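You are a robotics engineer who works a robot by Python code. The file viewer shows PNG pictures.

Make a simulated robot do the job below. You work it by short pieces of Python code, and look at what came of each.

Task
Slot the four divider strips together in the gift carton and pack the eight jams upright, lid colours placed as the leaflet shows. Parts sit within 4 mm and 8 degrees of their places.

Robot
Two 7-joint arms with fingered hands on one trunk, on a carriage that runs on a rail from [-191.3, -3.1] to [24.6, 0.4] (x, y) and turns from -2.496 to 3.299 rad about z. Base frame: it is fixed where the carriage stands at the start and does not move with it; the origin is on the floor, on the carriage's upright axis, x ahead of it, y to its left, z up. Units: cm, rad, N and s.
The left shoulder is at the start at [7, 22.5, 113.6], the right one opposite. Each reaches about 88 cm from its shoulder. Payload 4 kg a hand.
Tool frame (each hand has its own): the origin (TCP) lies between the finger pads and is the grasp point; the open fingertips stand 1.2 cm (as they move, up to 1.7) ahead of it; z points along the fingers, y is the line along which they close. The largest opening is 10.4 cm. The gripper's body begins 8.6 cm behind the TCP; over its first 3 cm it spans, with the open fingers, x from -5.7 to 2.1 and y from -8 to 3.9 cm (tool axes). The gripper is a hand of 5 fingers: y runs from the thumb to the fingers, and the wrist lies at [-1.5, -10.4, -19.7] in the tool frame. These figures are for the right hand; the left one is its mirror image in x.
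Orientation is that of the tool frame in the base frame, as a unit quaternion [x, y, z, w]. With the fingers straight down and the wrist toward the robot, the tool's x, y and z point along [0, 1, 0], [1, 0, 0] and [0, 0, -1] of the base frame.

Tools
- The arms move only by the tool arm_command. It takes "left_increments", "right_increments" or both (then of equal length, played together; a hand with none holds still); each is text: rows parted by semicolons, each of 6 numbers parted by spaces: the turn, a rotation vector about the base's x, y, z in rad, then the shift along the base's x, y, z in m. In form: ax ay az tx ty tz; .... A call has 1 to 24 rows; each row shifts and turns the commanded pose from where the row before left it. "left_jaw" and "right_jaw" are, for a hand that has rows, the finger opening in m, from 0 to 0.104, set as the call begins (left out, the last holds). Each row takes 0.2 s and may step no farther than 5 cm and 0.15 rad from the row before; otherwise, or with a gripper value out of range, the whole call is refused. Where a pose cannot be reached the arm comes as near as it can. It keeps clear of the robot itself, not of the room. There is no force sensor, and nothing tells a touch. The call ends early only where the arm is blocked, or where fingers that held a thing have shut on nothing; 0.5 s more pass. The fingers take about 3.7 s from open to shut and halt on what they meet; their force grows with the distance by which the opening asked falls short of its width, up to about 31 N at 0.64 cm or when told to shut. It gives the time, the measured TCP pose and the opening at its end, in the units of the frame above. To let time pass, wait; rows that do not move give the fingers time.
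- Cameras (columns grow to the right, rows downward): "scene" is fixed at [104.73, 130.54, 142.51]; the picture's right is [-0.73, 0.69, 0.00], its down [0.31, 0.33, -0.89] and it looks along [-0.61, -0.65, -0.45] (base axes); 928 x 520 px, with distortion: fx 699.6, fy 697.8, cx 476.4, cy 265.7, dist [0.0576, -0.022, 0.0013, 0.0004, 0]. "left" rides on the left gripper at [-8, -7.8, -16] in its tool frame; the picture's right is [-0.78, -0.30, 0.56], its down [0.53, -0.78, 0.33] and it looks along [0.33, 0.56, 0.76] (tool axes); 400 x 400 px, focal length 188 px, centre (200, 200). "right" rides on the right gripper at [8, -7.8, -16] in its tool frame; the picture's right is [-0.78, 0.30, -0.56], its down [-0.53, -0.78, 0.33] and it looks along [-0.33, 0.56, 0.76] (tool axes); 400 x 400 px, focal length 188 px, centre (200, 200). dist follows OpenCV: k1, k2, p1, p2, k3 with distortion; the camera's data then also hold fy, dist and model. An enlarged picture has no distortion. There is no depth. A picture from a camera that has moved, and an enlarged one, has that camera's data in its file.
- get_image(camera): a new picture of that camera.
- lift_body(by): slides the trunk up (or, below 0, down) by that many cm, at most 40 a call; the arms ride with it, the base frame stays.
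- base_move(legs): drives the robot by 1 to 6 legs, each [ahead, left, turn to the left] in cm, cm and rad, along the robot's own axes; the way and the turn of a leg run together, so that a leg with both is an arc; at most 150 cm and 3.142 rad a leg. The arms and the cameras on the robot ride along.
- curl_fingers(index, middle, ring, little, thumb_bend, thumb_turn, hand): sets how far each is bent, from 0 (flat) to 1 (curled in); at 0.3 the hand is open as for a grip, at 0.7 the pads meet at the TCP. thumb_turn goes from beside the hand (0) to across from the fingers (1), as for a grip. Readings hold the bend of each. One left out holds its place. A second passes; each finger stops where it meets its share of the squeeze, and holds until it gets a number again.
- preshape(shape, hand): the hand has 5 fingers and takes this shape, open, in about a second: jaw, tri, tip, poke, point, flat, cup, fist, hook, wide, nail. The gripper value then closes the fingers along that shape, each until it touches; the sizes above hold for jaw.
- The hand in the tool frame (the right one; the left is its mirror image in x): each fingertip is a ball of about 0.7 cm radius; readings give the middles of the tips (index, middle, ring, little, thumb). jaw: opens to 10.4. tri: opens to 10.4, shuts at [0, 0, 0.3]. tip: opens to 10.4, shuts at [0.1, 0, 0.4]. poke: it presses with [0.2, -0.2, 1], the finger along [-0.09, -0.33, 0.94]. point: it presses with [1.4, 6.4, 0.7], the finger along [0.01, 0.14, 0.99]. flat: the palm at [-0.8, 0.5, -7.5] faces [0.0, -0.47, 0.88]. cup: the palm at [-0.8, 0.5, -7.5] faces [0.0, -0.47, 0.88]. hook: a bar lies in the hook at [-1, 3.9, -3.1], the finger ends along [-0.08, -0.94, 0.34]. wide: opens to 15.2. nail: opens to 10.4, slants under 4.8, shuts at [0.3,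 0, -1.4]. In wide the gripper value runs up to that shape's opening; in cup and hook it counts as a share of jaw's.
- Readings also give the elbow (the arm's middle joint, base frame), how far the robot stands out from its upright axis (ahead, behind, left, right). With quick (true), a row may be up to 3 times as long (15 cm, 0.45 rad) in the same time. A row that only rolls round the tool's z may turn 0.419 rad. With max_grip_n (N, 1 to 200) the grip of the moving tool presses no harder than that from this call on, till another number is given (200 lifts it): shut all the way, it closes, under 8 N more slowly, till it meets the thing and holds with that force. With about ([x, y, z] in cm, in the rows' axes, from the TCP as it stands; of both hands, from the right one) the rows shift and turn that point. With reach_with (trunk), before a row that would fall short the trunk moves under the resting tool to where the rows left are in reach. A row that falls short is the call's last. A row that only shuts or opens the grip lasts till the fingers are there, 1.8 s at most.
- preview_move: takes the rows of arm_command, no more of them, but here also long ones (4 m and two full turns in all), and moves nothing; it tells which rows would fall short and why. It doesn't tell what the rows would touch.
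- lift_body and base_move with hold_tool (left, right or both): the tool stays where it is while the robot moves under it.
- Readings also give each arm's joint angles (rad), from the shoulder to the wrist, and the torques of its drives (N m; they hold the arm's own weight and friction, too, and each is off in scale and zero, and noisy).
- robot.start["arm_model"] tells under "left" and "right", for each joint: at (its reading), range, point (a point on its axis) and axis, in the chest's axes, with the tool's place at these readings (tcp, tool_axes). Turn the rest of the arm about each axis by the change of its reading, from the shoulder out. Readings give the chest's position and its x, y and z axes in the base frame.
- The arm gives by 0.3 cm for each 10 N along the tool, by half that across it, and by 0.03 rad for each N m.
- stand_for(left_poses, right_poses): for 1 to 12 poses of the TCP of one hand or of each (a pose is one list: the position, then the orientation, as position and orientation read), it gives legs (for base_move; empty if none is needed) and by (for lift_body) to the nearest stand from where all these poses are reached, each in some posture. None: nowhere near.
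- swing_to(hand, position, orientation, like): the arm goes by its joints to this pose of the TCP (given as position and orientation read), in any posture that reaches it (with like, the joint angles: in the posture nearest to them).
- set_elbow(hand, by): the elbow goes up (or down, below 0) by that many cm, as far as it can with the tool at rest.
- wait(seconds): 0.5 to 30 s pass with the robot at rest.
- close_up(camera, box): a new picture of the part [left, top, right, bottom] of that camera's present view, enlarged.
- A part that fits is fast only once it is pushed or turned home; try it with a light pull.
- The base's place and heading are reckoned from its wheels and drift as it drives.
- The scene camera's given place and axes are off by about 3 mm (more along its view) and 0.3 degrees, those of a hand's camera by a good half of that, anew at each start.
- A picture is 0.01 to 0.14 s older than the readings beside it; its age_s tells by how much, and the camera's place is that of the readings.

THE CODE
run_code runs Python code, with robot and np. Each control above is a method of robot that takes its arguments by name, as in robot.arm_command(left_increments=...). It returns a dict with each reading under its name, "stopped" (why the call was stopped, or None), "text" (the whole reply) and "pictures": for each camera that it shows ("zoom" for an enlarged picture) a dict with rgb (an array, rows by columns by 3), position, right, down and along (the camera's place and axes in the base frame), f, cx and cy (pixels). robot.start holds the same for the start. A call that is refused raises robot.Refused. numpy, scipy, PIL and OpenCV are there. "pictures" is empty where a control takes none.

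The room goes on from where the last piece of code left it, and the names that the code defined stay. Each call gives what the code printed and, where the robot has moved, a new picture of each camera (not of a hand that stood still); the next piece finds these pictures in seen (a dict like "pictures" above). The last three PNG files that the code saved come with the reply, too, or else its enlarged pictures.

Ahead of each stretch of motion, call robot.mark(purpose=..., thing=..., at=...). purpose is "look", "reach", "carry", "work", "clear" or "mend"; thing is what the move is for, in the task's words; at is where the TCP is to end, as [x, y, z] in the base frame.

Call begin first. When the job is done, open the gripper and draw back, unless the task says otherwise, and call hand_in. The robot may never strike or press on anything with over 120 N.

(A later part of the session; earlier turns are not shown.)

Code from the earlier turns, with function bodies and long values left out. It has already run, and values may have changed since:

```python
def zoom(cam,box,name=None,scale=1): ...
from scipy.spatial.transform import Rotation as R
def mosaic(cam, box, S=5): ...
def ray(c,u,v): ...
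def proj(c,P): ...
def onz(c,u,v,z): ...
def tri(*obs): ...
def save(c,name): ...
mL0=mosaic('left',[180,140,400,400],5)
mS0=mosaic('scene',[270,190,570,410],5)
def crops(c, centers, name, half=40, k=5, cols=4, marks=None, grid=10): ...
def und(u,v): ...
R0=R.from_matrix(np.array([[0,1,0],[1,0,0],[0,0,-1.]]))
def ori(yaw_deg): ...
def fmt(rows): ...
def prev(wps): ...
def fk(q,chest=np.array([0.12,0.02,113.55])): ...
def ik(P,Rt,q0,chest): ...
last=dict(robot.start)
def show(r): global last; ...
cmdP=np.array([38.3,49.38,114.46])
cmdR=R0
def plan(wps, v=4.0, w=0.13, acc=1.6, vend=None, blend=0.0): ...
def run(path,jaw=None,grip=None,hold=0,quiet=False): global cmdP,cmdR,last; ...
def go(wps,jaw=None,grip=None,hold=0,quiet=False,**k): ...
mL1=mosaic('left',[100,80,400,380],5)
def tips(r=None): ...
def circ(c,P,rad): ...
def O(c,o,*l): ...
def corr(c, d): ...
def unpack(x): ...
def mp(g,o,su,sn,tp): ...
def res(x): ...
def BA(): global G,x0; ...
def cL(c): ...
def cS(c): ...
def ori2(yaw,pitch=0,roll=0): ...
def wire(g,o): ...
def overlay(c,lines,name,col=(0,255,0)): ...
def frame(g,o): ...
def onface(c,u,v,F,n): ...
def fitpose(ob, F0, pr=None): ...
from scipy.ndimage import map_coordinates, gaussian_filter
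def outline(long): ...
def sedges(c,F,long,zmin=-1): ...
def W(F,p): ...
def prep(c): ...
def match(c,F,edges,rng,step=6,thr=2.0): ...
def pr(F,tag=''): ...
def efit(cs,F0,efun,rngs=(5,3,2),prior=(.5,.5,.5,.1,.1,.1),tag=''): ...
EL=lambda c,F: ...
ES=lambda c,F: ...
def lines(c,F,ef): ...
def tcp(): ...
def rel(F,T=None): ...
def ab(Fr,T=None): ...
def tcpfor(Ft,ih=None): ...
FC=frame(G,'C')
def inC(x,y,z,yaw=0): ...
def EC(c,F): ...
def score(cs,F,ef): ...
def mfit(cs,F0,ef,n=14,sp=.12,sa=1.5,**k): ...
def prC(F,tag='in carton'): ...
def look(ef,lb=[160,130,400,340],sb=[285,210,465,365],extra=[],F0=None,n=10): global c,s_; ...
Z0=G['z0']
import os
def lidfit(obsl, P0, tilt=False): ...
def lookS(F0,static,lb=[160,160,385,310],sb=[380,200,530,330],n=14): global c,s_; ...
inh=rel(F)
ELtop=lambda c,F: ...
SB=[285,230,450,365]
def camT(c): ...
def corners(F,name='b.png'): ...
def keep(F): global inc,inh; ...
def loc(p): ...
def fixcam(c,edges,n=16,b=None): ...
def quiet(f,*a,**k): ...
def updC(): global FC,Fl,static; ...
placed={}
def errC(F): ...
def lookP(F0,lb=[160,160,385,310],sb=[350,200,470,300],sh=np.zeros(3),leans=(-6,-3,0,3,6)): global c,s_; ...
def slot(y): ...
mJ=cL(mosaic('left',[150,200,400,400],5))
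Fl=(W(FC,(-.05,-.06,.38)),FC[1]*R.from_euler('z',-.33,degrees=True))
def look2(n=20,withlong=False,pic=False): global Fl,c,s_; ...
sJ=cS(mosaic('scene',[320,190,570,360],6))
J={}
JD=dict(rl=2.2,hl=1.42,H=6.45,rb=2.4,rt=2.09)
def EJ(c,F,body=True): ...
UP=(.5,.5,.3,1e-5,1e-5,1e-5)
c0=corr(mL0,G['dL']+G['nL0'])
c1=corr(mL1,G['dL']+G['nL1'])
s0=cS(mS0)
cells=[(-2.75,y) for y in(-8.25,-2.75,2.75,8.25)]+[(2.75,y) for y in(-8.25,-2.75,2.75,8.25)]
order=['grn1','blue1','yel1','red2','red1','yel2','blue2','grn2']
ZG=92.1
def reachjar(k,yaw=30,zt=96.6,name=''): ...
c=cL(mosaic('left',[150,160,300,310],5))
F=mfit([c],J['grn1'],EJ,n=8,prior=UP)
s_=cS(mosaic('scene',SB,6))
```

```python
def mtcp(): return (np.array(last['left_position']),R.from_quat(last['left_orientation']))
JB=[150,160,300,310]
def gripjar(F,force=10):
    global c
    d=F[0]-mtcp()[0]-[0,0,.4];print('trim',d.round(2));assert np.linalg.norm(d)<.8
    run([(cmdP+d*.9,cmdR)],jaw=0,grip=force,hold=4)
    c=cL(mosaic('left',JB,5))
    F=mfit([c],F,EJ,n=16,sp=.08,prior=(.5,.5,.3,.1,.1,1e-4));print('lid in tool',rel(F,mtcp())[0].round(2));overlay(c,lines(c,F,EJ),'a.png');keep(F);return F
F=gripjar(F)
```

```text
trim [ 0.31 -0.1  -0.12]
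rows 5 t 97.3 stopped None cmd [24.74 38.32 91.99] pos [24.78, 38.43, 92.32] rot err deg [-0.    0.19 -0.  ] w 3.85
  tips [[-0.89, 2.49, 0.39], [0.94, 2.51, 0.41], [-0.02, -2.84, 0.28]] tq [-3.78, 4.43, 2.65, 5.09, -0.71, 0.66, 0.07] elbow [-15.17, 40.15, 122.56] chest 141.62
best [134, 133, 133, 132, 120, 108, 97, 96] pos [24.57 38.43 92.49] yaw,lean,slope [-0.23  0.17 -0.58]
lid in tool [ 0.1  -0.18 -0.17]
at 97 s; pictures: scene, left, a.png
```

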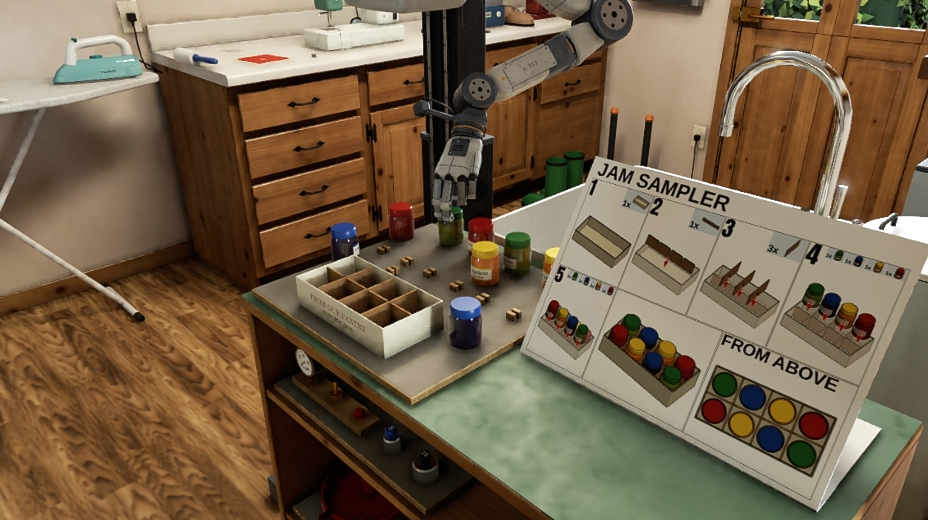

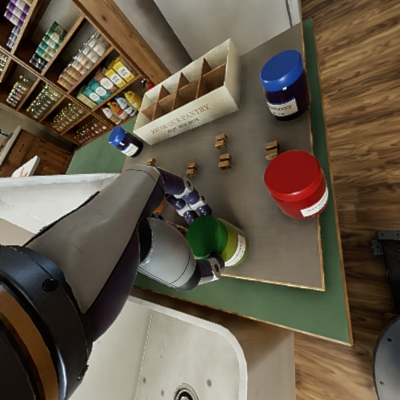

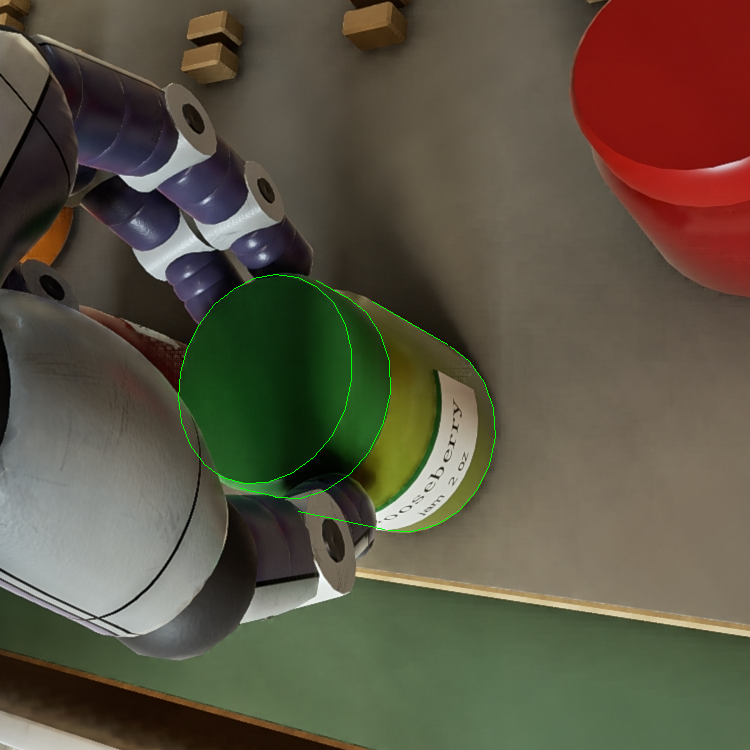

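```python
TILT=(.5,.5,.5,.1,.1,1e-4)
robot.mark(purpose='carry',thing='green-lidded jam',at=(inC(*cells[0],92.5)[0]).round(1).tolist())
r=go([(cmdP+[0,0,1.2],cmdR)],v=.7,acc=.5)
c=cL(mosaic('left',JB,5));F0=ab(inc,camT(c));pr(F0,'if no slip')
F=mfit([c],F0,EJ,n=16,sp=.08,prior=TILT);print('lid in tool',rel(F,mtcp())[0].round(2));overlay(c,lines(c,F0,EJ),'a.png')
```

```text
rows 3 t 98.3 stopped None cmd [24.74 38.32 93.19] pos [24.78, 38.46, 93.49] rot err deg [0.1  0.13 0.  ] w 3.59
  tips [[-0.92, 2.44, 0.4], [0.78, 2.42, 0.41], [-0.01, -2.9, 0.34]] tq [-3.75, 5.02, 3.18, 5.79, -0.63, 0.51, 0.04] elbow [-15.12, 40.13, 122.99] chest 141.62
if no slip pos [24.7  38.47 93.75] yaw,lean,slope [-0.14  0.23 -0.66]
best [132, 132, 132, 132, 132, 130, 128, 124] pos [24.65 38.43 93.7 ] yaw,lean,slope [ 0.12 -0.47 -1.01]
lid in tool [ 0.03 -0.12 -0.21]
at 98 s; pictures: scene, left, a.png
```

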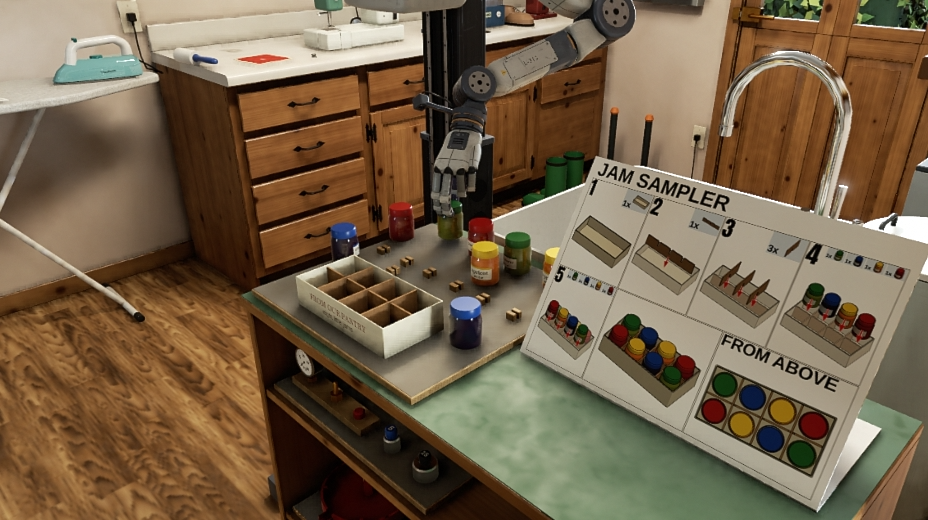

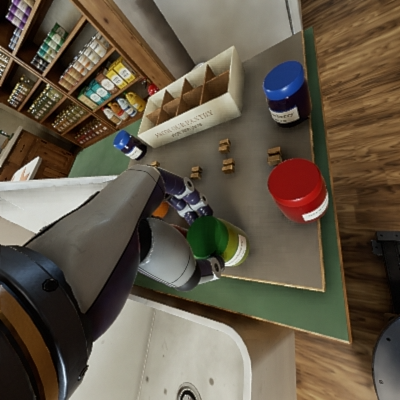

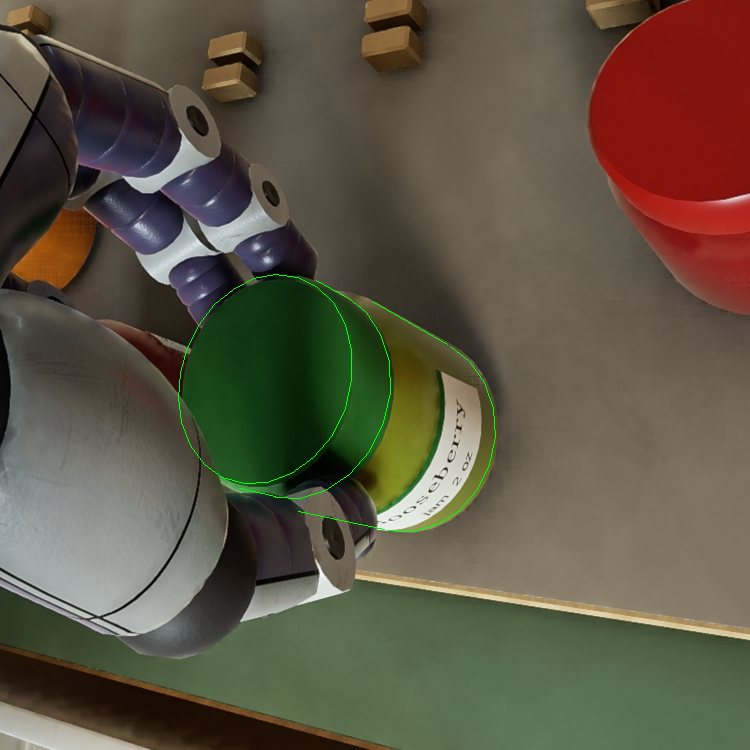

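```python
keep(F);JH=6.5
def jarpose(cell,h,yaw=46,gain=1):
    # TCP pose that has the jar upright over the cell, its base h over the tray
    F=ab(inh);ax=F[1].apply([0,0,1]);o=R.from_rotvec(np.cross(ax,[0,0,1])*gain)*cmdR
    y=(o*R0.inv()).as_euler('ZYX',degrees=True)[0];o=R.from_euler('z',yaw-y,degrees=True)*o
    return inC(*cell,Z0+h)[0]-o.apply(W(inh,(0,0,-JH))),o
EStop=lambda c,F:sedges(c,F,False,zmin=4.3)
ELt=lambda c,F:sedges(c,F,True,zmin=4.3)
def prJ(F,tag='jar'):
    t=FC[1].inv().apply(F[0]-FC[0]);b=FC[1].inv().apply(W(F,(0,0,-JH))-FC[0]);print(tag,'top',t.round(2),'base',b.round(2));return t,b
def lookJ(lb=[130,130,355,355],pics=True):
    global c,s_
    c=cL(mosaic('left',lb,5));s_=cS(mosaic('scene',[285,205,450,365],6));updC()
    E=lines(c,FC,EC)+lines(c,Fl,ELt)+[l for k in placed for l in lines(c,placed[k],EStop)]
    c=fixcam(c,E,n=12);F0=ab(inc,camT(c))
    F=mfit([c,s_],F0,EJ,n=20,sp=.08,sa=1.2,prior=TILT);prJ(ab(inh),'commanded');prJ(F0,'by camera');prJ(F);keep(F)
    if pics: overlay(c,lines(c,F,EJ)+E,'a.png');overlay(s_,lines(s_,F,EJ)+lines(s_,FC,EC),'b.png')
    return F
P,o=jarpose(cells[0],5.5)
r=go([(cmdP*[1,1,0]+[2.5,0,P[2]+1.0],cmdR),(P+[0,0,1.3],o),(P,o)],v=3.2,acc=.8,vend=.5,blend=2.2)
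F=lookJ()
```

```text
rows 15 t 101.5 stopped None cmd [49.84 42.07 97.58] pos [49.93, 42.32, 97.65] rot err deg [ 0.08 -0.04 -0.07] w 3.59
  tips [[-0.92, 2.44, 0.4], [0.78, 2.42, 0.41], [-0.01, -2.9, 0.34]] tq [9.03, 8.0, 4.22, 5.55, -0.93, 0.69, 0.12] elbow [10.4, 40.83, 113.08] chest 141.56
carton pos [52.3  50.44 86.09] yaw,lean,slope [1.16 0.   0.  ]
   camera shift [-0.15 -0.04  0.05] [-0.11 -0.01  0.03] [344, 333, 332, 331, 330, 330, 329, 328]
best [205, 205, 205, 204, 204, 204, 203, 201] pos [49.67 42.02 98.21] yaw,lean,slope [16.11 -0.21  0.02]
commanded top [-2.74 -8.24 12.  ] base [-2.74 -8.24  5.5 ]
by camera top [-2.83 -8.31 12.05] base [-2.8  -8.3   5.55]
jar top [-2.8  -8.36 12.12] base [-2.78 -8.35  5.62]
at 102 s; pictures: scene, left, a.png, b.png
```

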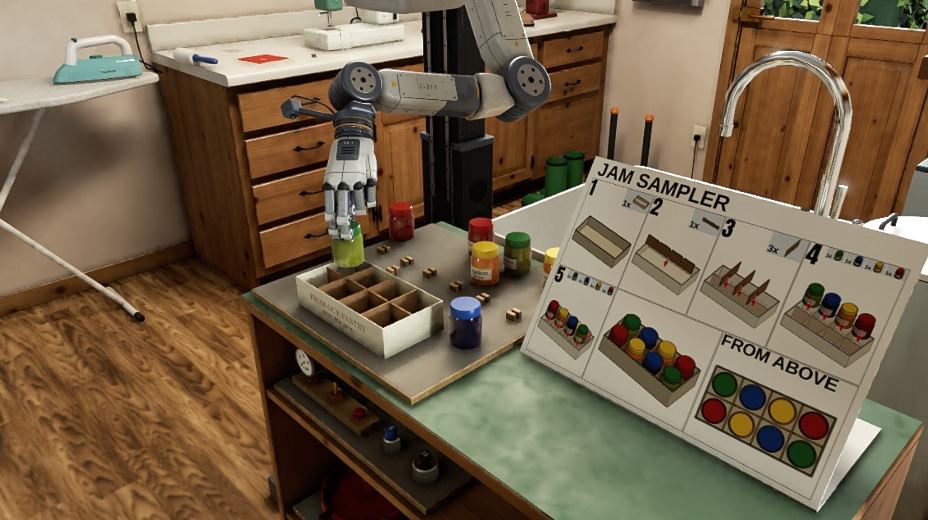

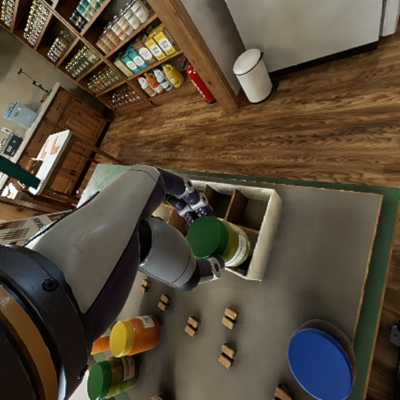

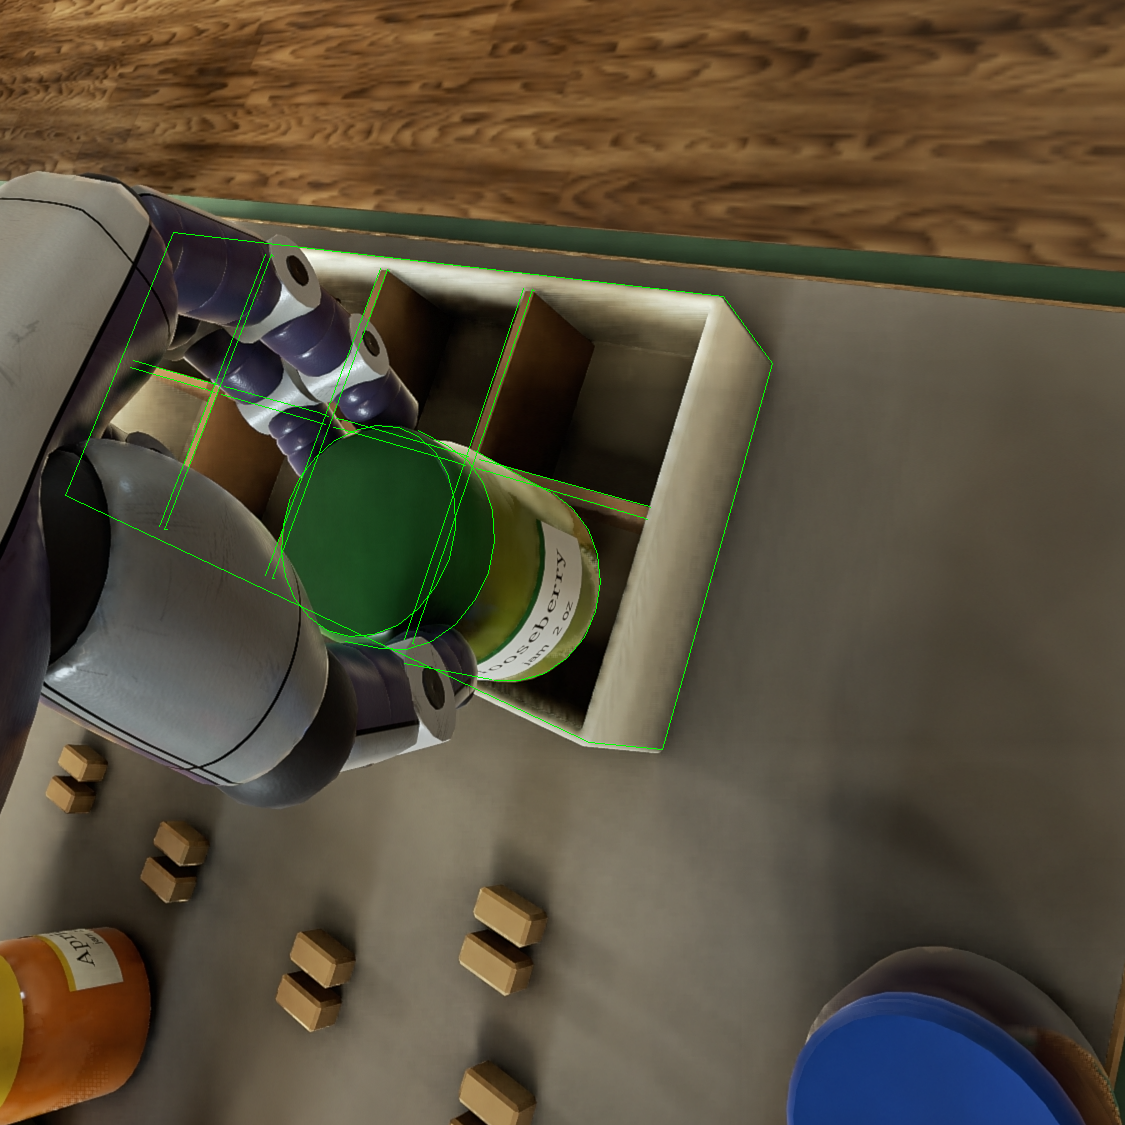

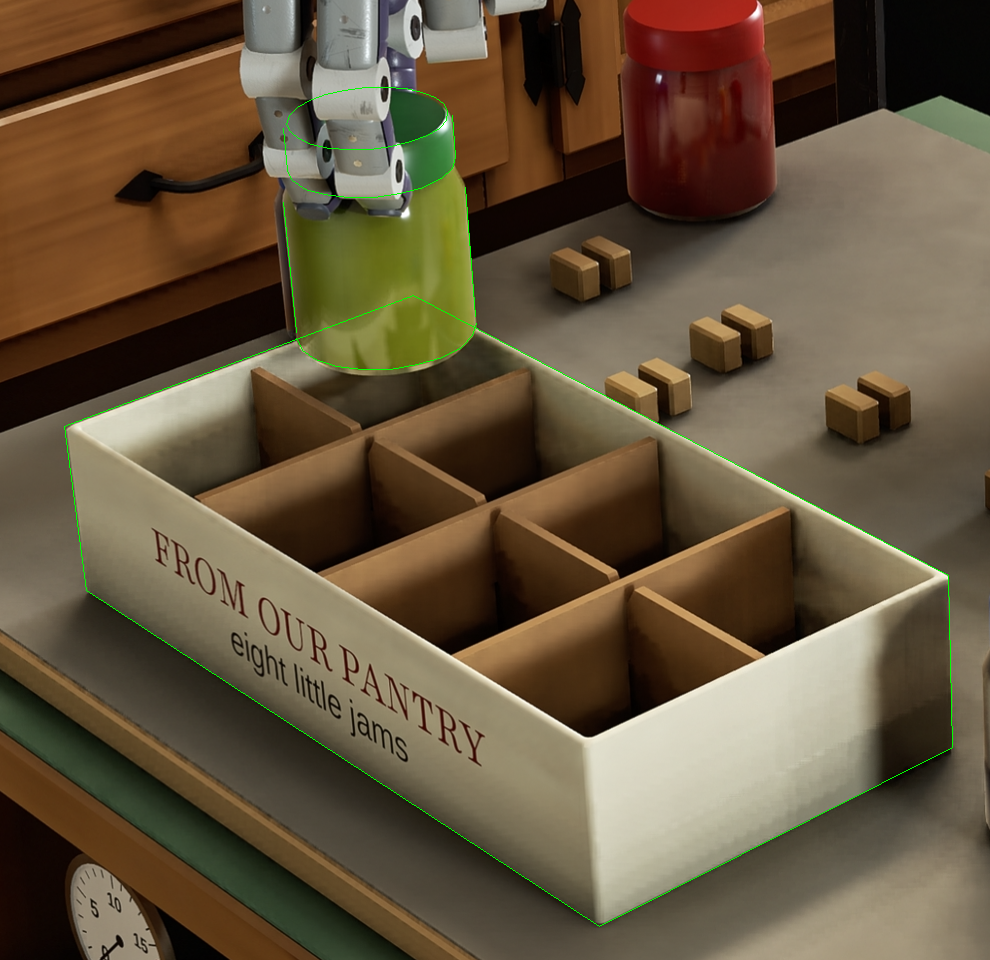

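```python
cells=[(-2.77,-8.27),(-2.77,-2.79),(-2.76,2.72),(-2.75,8.23),(2.7,-8.27),(2.72,-2.79),(2.73,2.72),(2.74,8.24)]
def lower(cell,F,check=True,yaw=46):
    t,b=prJ(F);e=b[:2]-cell;assert np.abs(e).max()<.45
    tg=np.array(cell)+.2*e
    P,o=jarpose(tg,0.33,yaw)
    if check:
        go([(P+[0,0,4.85],o),(P+[0,0,3.8],o)],v=.45,w=.03,acc=.2,vend=.4)
        F=lookJ();t,b=prJ(F)
        assert b[2]<4.4 and np.abs(t[:2]-b[:2]).max()<.3
        P,o=jarpose(np.array(cell)+.3*(b[:2]-cell),.33,yaw)
        go([(P+[0,0,3],o),(P,o)],v=1,w=.05,acc=.5,vend=.25)
    else:
        go([(P+[0,0,4.85],o),(P,o)],v=.9,w=.05,acc=.15,vend=.25)
    return lookJ()
F=lower(cells[0],F)
```

```text
jar top [-2.8  -8.36 12.12] base [-2.78 -8.35  5.62]
rows 5 t 102.8 stopped None cmd [49.86 42.14 96.09] pos [49.82, 42.25, 96.35] rot err deg [ 0.16 -0.24 -0.07] w 3.59
  tips [[-0.92, 2.44, 0.4], [0.78, 2.42, 0.41], [-0.01, -2.9, 0.34]] tq [9.01, 7.95, 3.98, 5.3, -1.0, 0.7, 0.11] elbow [9.88, 40.64, 112.86] chest 141.56
carton pos [52.3  50.44 86.09] yaw,lean,slope [1.16 0.   0.  ]
   camera shift [-0.18  0.1   0.19] [-0.19 -0.03  0.01] [393, 367, 362, 361, 346, 319, 314, 309]
best [182, 182, 182, 182, 181, 181, 180, 180] pos [49.53 42.12 96.74] yaw,lean,slope [16.33 -0.11 -0.36]
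commanded top [-2.77 -8.29 10.63] base [-2.77 -8.29  4.13]
by camera top [-2.94 -8.25 10.62] base [-2.92 -8.26  4.12]
jar top [-2.94 -8.26 10.65] base [-2.92 -8.3   4.16]
jar top [-2.94 -8.26 10.65] base [-2.92 -8.3   4.16]
rows 7 t 104.6 stopped None cmd [49.99 42.13 92.26] pos [49.95, 42.24, 92.62] rot err deg [ 0.12 -0.06 -0.07] w 3.59
  tips [[-0.81, 2.46, 0.4], [0.91, 2.38, 0.28], [-0.1, -2.77, 0.36]] tq [7.93, 6.53, 2.87, 5.18, -0.52, 0.52, 0.09] elbow [9.7, 39.76, 112.41] chest 141.56
carton pos [52.31 50.42 86.09] yaw,lean,slope [1.17 0.   0.  ]
   camera shift [-0.03  0.03 -0.1 ] [-0.01 -0.01  0.  ] [298, 278, 277, 274, 264, 263, 258, 257]
best [143, 142, 142, 141, 140, 140, 140, 139] pos [49.86 42.04 92.88] yaw,lean,slope [16.63  0.5  -0.5 ]
commanded top [-2.82 -8.26  6.83] base [-2.82 -8.26  0.33]
by camera top [-2.63 -8.38  6.73] base [-2.65 -8.35  0.23]
jar top [-2.62 -8.34  6.79] base [-2.66 -8.41  0.29]
at 105 s; pictures: scene, left, a.png, b.png
```

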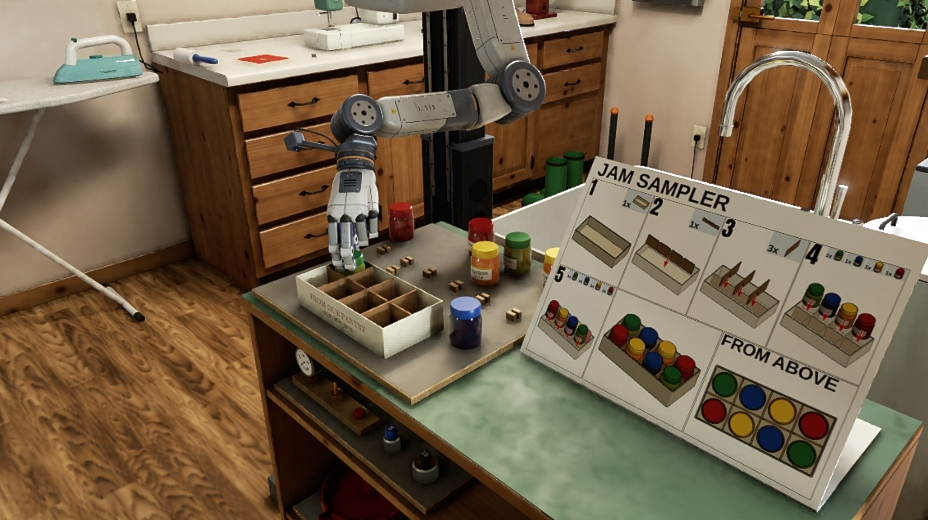

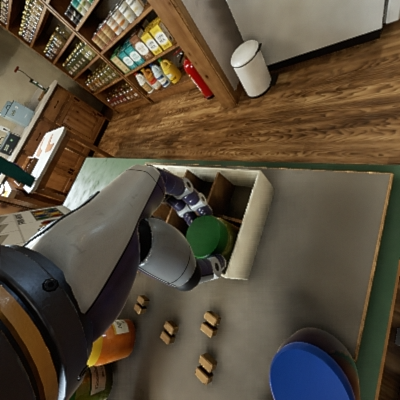

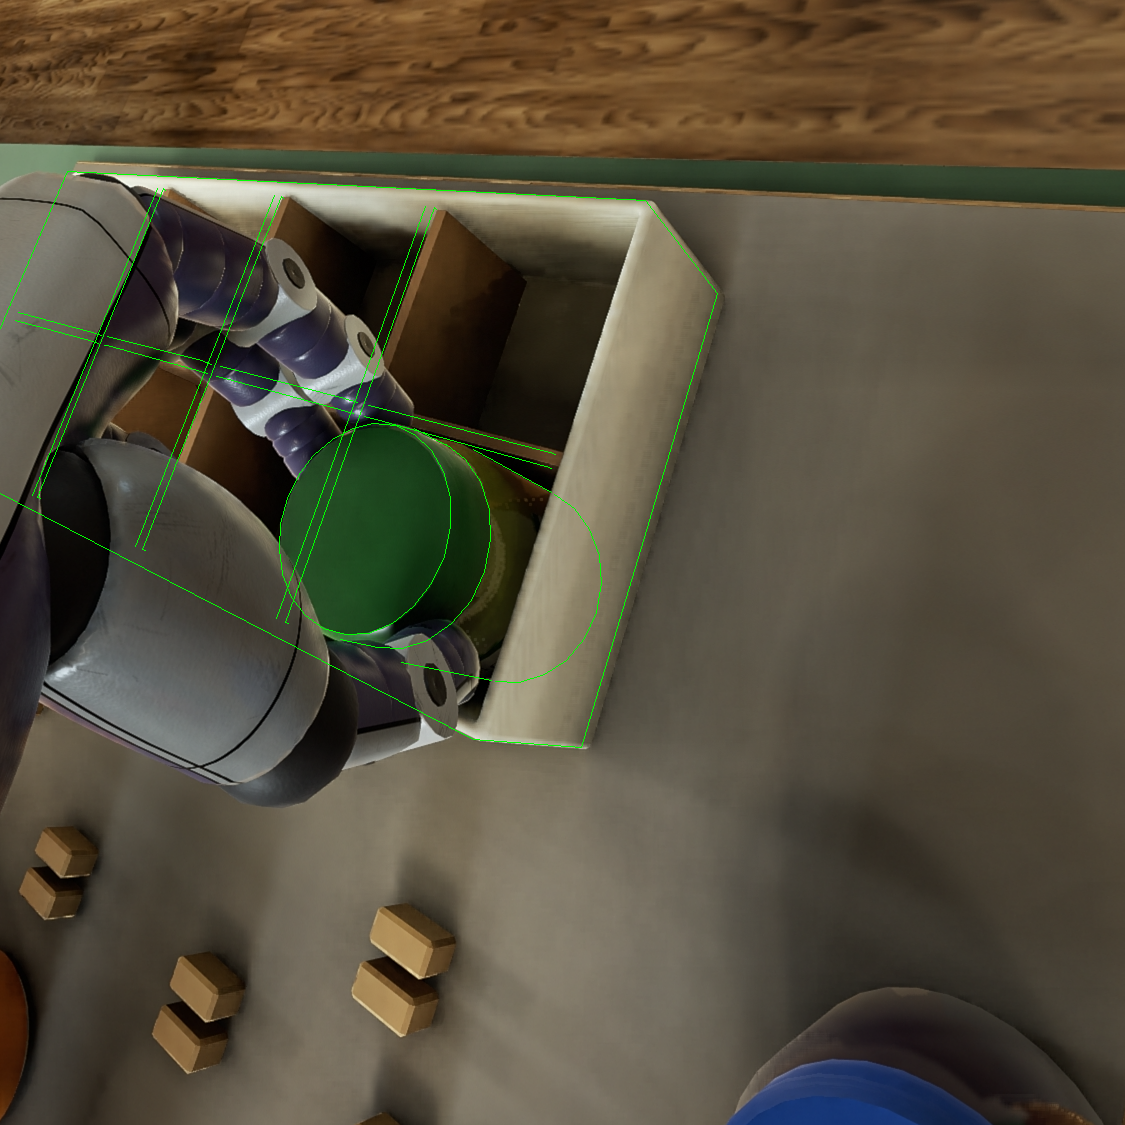

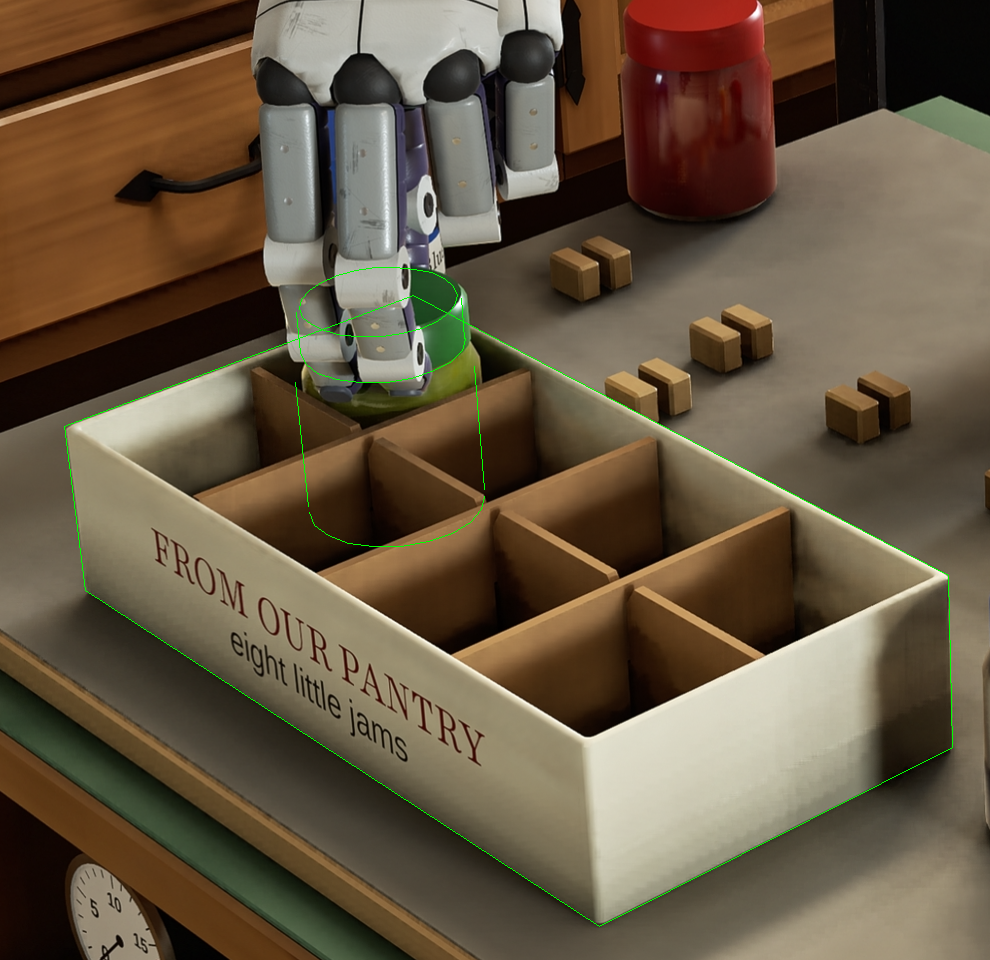

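```python
def gridcands(c,edges,b,rad=.4,st=.05,top=6):
    g=prep(c);gy,gx=np.gradient(gaussian_filter(g,(.7,.7,0)),axis=(0,1));Hh,Ww=g.shape[:2];PP=[];NN=[]
    for e in edges:
        uv=proj(c,e);Ln=np.linalg.norm(uv[1]-uv[0])
        if Ln<9 or Ln>6000: continue
        n=np.array([uv[1,1]-uv[0,1],uv[0,0]-uv[1,0]])/Ln;P=e[0]+np.linspace(.03,.97,max(2,int(Ln/9)))[:,None]*(e[1]-e[0]);q=proj(c,P)
        ok=(q[:,0]>5)&(q[:,1]>5)&(q[:,0]<Ww-5)&(q[:,1]<Hh-5);PP+=list(P[ok]);NN+=[n]*ok.sum()
    PP=np.array(PP);NN=np.array(NN);a=np.arange(-rad,rad+.001,st);D=np.stack(np.meshgrid(a,a,a),-1).reshape(-1,3)+b;S=[]
    for Dk in np.array_split(D,12):
        q=proj(c,PP[None]-Dk[:,None]);u=np.clip(q[...,0].astype(int),0,Ww-1);v=np.clip(q[...,1].astype(int),0,Hh-1)
        gn=np.linalg.norm(gx[v,u]*NN[None,:,:1]+gy[v,u]*NN[None,:,1:],axis=-1);S.append(np.sqrt(np.clip(gn-1,0,25)).sum(1))
    S=np.concatenate(S);out=[]
    for i in np.argsort(-S):
        if all(np.linalg.norm(D[i]-d)>.13 for d in out): out.append(D[i])
        if len(out)>=top: break
    return out
def fixcam(c,edges,n=0):
    o=np.array(c['position'],float);E=[e-o for e in edges];ef=lambda c,F:E;out=[];b=np.array([-.1,.03,0])
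    for d in gridcands(c,edges,b):
        F=quiet(efit,[c],(o-d,R.identity()),ef,rngs=(4,3,2,2),prior=(.02,.02,.02,.0003,.0003,.0003))
        out.append((score([c],F,ef)-100*((F[0]+b-o)**2).sum(),F))
    out.sort(key=lambda a:-a[0]);F=out[0][1]
    e=dict(c);Ri=F[1].inv();e.update(position=o+Ri.apply(o-F[0]),right=Ri.apply(c['right']),down=Ri.apply(c['down']),along=Ri.apply(c['along']))
    print('   camera shift',(e['position']-o).round(2),np.degrees(Ri.as_rotvec()).round(2),[int(a[0]) for a in out[:8]]);return e
F=lookJ(pics=False)
def nextjar(k,name,yaw=30,zt=96.6):
    global c
    robot.mark(purpose='clear',thing='jam in the carton',at=(cmdP*[1,1,0]+[0,0,zt]).round(1).tolist())
    run([],jaw=6.0,hold=1)
    p=J[k][0]*[1,1,0]+[.05,-.05,0];o1=ori2(yaw,-1.7)
    robot.mark(purpose='reach',thing=name+' jam',at=(p+[0,0,ZG]).round(1).tolist())
    go([(cmdP*[1,1,0]+[0,0,zt+.3],cmdR),(p+[0,0,zt],o1),(p+[0,0,ZG],o1)],jaw=6.4,v=3.6,w=.14,acc=.9,vend=.6,blend=2.2)
    c=cL(mosaic('left',JB,5))
    F=mfit([c],J[k],EJ,n=14,prior=UP);print('lid in tool',rel(F,mtcp())[0].round(2));overlay(c,lines(c,F,EJ),'a.png');return F
ZG=91.9
F=nextjar('blue1','blue-lidded',yaw=35)
```

```text
carton pos [52.31 50.42 86.09] yaw,lean,slope [1.18 0.   0.  ]
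   camera shift [-0.14  0.1   0.14] [-0.02 -0.    0.01] [352, 342, 336, 331, 303, 271]
best [154, 152, 152, 151, 151, 151, 150, 150] pos [49.74 42.15 93.06] yaw,lean,slope [16.63  0.41 -0.59]
commanded top [-2.62 -8.34  6.79] base [-2.66 -8.41  0.29]
by camera top [-2.73 -8.27  7.03] base [-2.77 -8.34  0.53]
jar top [-2.74 -8.22  6.97] base [-2.76 -8.3   0.47]
rows 1 t 105.9 stopped None cmd [49.99 42.13 92.26] pos [49.99, 42.21, 92.47] rot err deg [ 0.02 -0.01 -0.07] w 6.07
  tips [[-0.92, 3.7, 0.43], [0.78, 3.6, 0.46], [-0.03, -3.84, 0.34]] tq [8.96, 7.67, 3.49, 5.31, -0.79, 0.51, 0.07] elbow [10.11, 39.37, 112.4] chest 141.56
rows 11 t 108.5 stopped None cmd [43.7  31.28 91.9 ] pos [43.83, 31.22, 92.09] rot err deg [-0.02 -0.01  0.08] w 6.36
  tips [[-0.88, 3.91, 0.41], [0.86, 3.91, 0.37], [-0.03, -4.02, 0.36]] tq [6.2, 5.04, 2.71, 5.52, -0.72, 0.43, 0.02] elbow [3.85, 37.94, 111.34] chest 141.57
best [122, 119, 118, 115, 115, 112, 109, 108] pos [43.78 31.28 92.54] yaw,lean,slope [-0.  0. -0.]
lid in tool [ 0.07  0.01 -0.45]
at 109 s; pictures: scene, left, a.png
```

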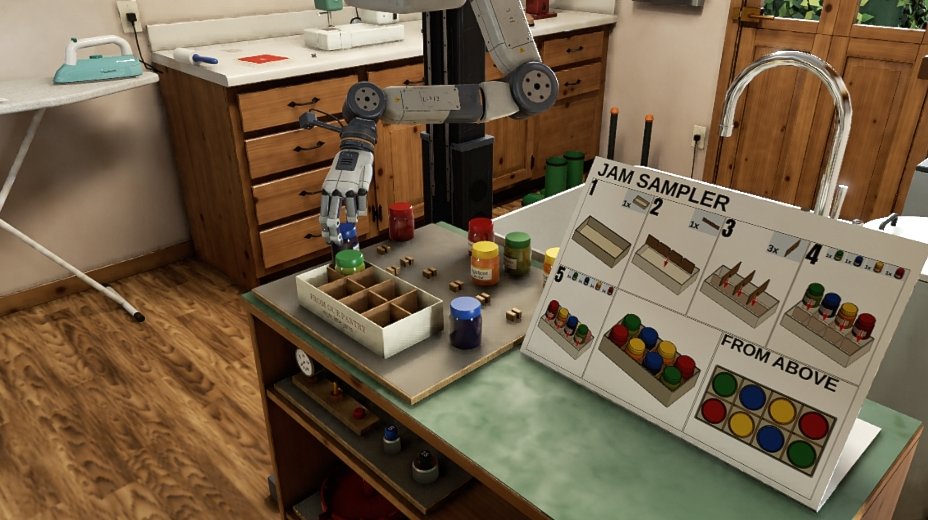

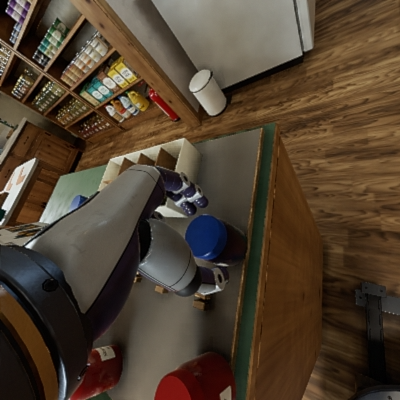

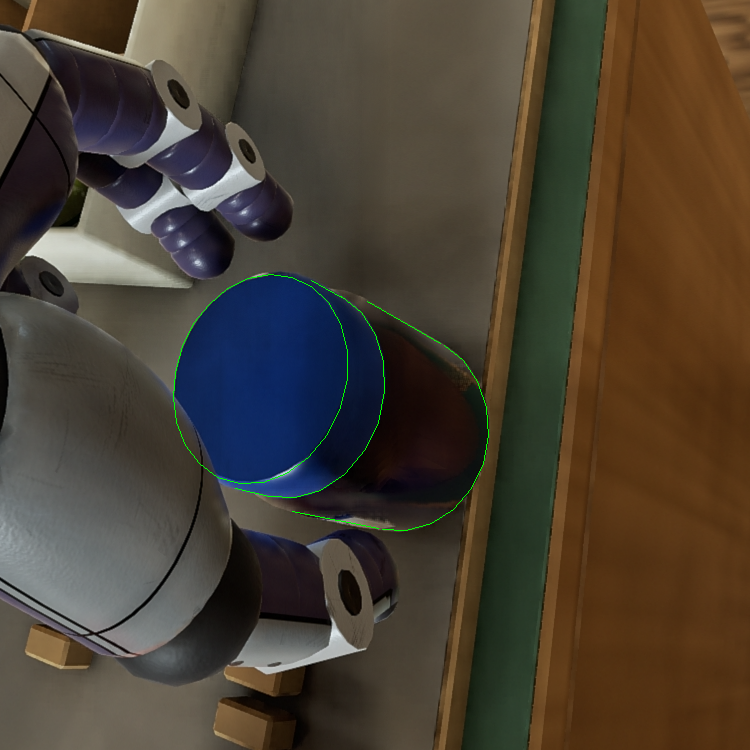

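```python
def gripjar(F,force=10):
    global c
    d=F[0]-mtcp()[0]-[0,0,.38];print('trim',d.round(2));assert np.linalg.norm(d)<.8
    if np.linalg.norm(d)>.22: run([(cmdP+d*.75,cmdR)],jaw=0,grip=force,hold=4)
    else: run([],jaw=0,grip=force,hold=1)
    assert 3.2<last['left_gripper_width']<4.6
    c=cL(mosaic('left',JB,5))
    F=mfit([c],F,EJ,n=16,sp=.08,prior=(.5,.5,.3,.01,.01,1e-4));print('lid in tool',rel(F,mtcp())[0].round(2));overlay(c,lines(c,F,EJ),'a.png');keep(F);return F
def carryjar(i,name,hb=8.3):
    robot.mark(purpose='carry',thing=name+' jam',at=(inC(*cells[i],92.5)[0]).round(1).tolist())
    P,o=jarpose(cells[i],5.55,gain=.5);P=P+[.06,.04,0];zc=P[2]+hb-5.55
    r=go([(cmdP*[1,1,0]+[0,0,zc],cmdR),(P*[1,1,0]+[0,0,zc],o),(P,o)],v=3.2,acc=.6,vend=.5,blend=1.8)
    assert r['stopped'] is None and r['left_gripper_width']>3.2
    return lookJ()
F=gripjar(F)
F=carryjar(1,'blue-lidded')
```

```text
trim [-0.05  0.06  0.07]
rows 1 t 110.4 stopped None cmd [43.7  31.28 91.9 ] pos [43.82, 31.23, 92.08] rot err deg [0.03 0.09 0.08] w 3.76
  tips [[-0.82, 2.48, 0.44], [0.82, 2.54, 0.49], [0.0, -2.77, 0.23]] tq [5.89, 5.18, 3.01, 5.74, -0.93, 0.49, 0.06] elbow [3.85, 37.94, 111.34] chest 141.57
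best [121, 121, 121, 119, 118, 117, 116, 115] pos [43.76 31.3  92.48] yaw,lean,slope [-0.    0.26 -0.69]
lid in tool [ 0.09  0.01 -0.4 ]
rows 15 t 113.9 stopped None cmd [49.6  47.63 97.56] pos [49.66, 47.61, 97.69] rot err deg [-0.12 -0.33 -0.06] w 3.56
  tips [[-0.96, 2.4, 0.38], [0.82, 2.54, 0.49], [0.0, -2.77, 0.23]] tq [9.0, 9.96, 4.68, 5.72, -0.87, 0.68, 0.1] elbow [9.05, 42.91, 114.36] chest 141.57
carton pos [52.31 50.43 86.09] yaw,lean,slope [1.18 0.   0.  ]
   camera shift [-0.17  0.12  0.03] [-0.03  0.    0.04] [474, 457, 431, 423, 395, 372]
best [205, 204, 199, 198, 197, 187, 187, 186] pos [49.44 47.69 98.23] yaw,lean,slope [10.72  0.03 -0.69]
commanded top [-2.7  -2.71 12.05] base [-2.71 -2.75  5.55]
by camera top [-2.94 -2.6  12.01] base [-2.91 -2.67  5.51]
jar top [-2.92 -2.68 12.14] base [-2.91 -2.75  5.64]
at 114 s; pictures: scene, left, a.png, b.png
```

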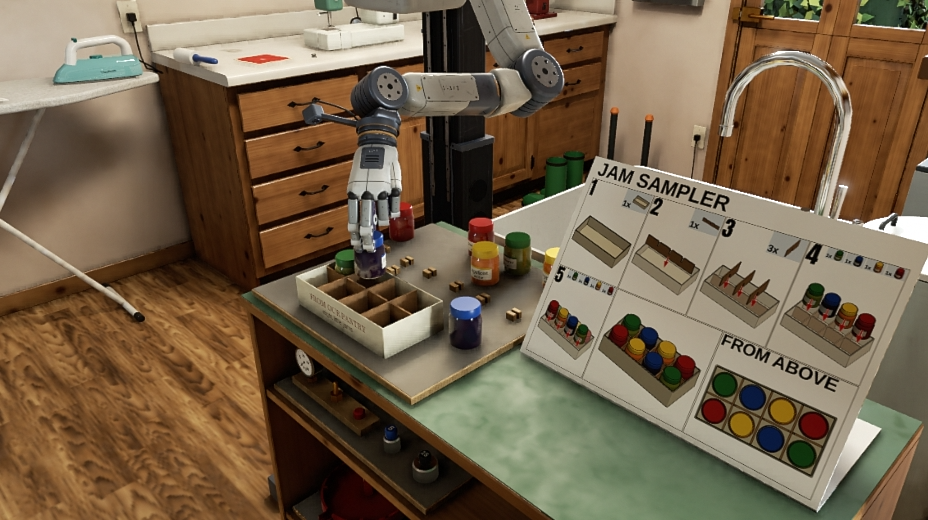

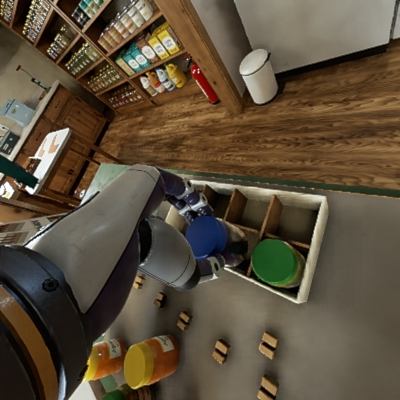

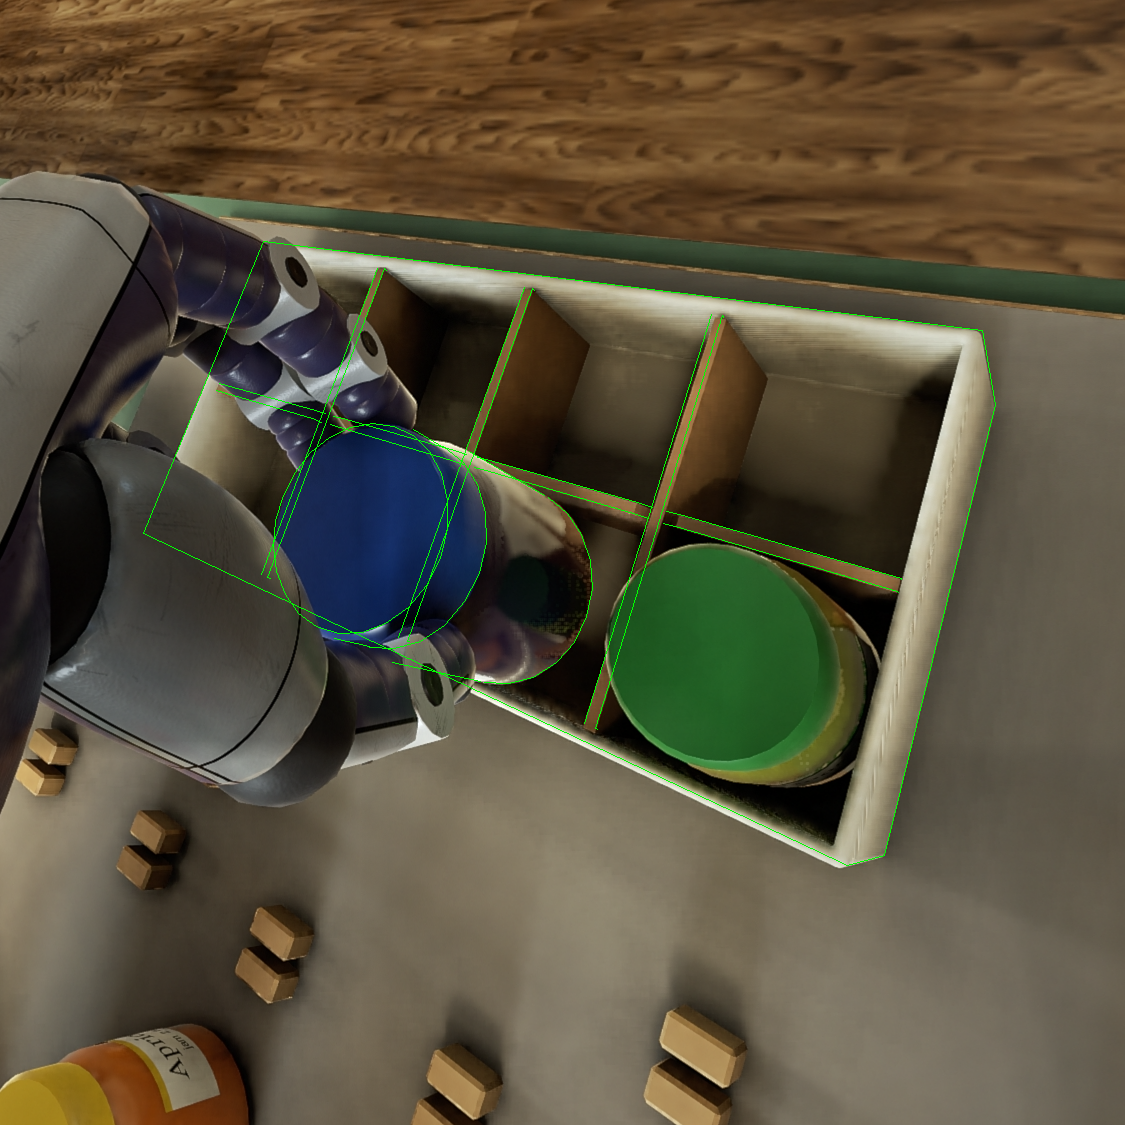

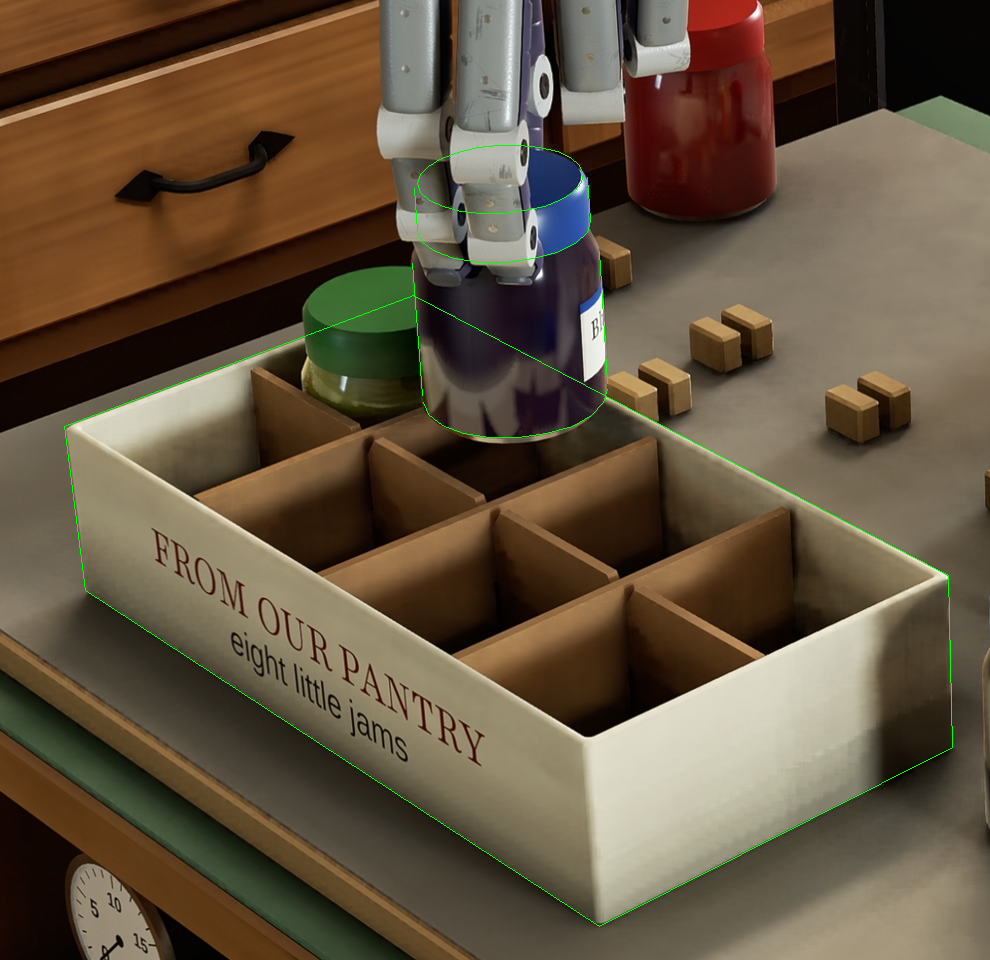

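```python
def lower(cell,F,yaw=46):
    t,b=prJ(F);e=b[:2]-cell;assert np.abs(e).max()<.45
    P,o=jarpose(np.array(cell)+.15*e,0.4,yaw,gain=.7)
    go([(P+[0,0,4.85],o),(P+[0,0,3.85],o)],v=.5,w=.03,acc=.2,vend=.5)
    F=lookJ(pics=False);t,b=prJ(F)
    assert b[2]<4.5 and np.abs(t[:2]-b[:2]).max()<.3
    P,o=jarpose(np.array(cell)+.3*(b[:2]-cell),.38,yaw,gain=.5)
    go([(P+[0,0,3],o),(P,o)],v=1,w=.05,acc=.5,vend=.25)
    F=lookJ();os.remove('b.png');return F
F=lower(cells[1],F)
```

```text
jar top [-2.92 -2.68 12.14] base [-2.91 -2.75  5.64]
rows 5 t 115.3 stopped None cmd [49.73 47.55 96.17] pos [49.94, 47.74, 96.37] rot err deg [-0.39  0.13 -0.06] w 3.56
  tips [[-0.96, 2.4, 0.38], [0.82, 2.54, 0.49], [-0.12, -2.85, 0.34]] tq [8.78, 9.43, 4.64, 5.34, -0.91, 0.77, 0.11] elbow [9.34, 42.44, 114.18] chest 141.57
carton pos [52.31 50.42 86.09] yaw,lean,slope [1.17 0.   0.  ]
   camera shift [-0.07 -0.03  0.05] [-0.06  0.   -0.03] [502, 491, 430, 424, 413, 409]
best [197, 195, 195, 194, 194, 194, 194, 194] pos [49.62 47.68 96.89] yaw,lean,slope [11.94  0.33 -0.47]
commanded top [-2.79 -2.76 10.75] base [-2.79 -2.78  4.25]
by camera top [-2.76 -2.67 10.81] base [-2.81 -2.7   4.31]
jar top [-2.74 -2.69 10.8 ] base [-2.77 -2.75  4.3 ]
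jar top [-2.74 -2.69 10.8 ] base [-2.77 -2.75  4.3 ]
rows 7 t 117.0 stopped None cmd [49.72 47.5  92.25] pos [49.81, 47.52, 92.53] rot err deg [-0.21 -0.19 -0.07] w 3.56
  tips [[-0.96, 2.4, 0.38], [0.82, 2.54, 0.49], [-0.12, -2.85, 0.34]] tq [8.05, 8.84, 3.93, 5.42, -0.76, 0.51, 0.07] elbow [8.95, 41.48, 113.46] chest 141.51
carton pos [52.3  50.42 86.09] yaw,lean,slope [1.16 0.   0.  ]
   camera shift [-0.12  0.19  0.18] [-0.27 -0.01 -0.02] [511, 496, 477, 456, 436, 373]
best [153, 151, 151, 151, 150, 150, 150, 150] pos [49.56 47.55 93.08] yaw,lean,slope [12.26  0.03 -1.27]
commanded top [-2.75 -2.75  6.88] base [-2.76 -2.78  0.38]
by camera top [-2.79 -2.81  6.96] base [-2.77 -2.86  0.46]
jar top [-2.8  -2.82  6.99] base [-2.77 -2.96  0.49]
at 117 s; pictures: scene, left, a.png
```

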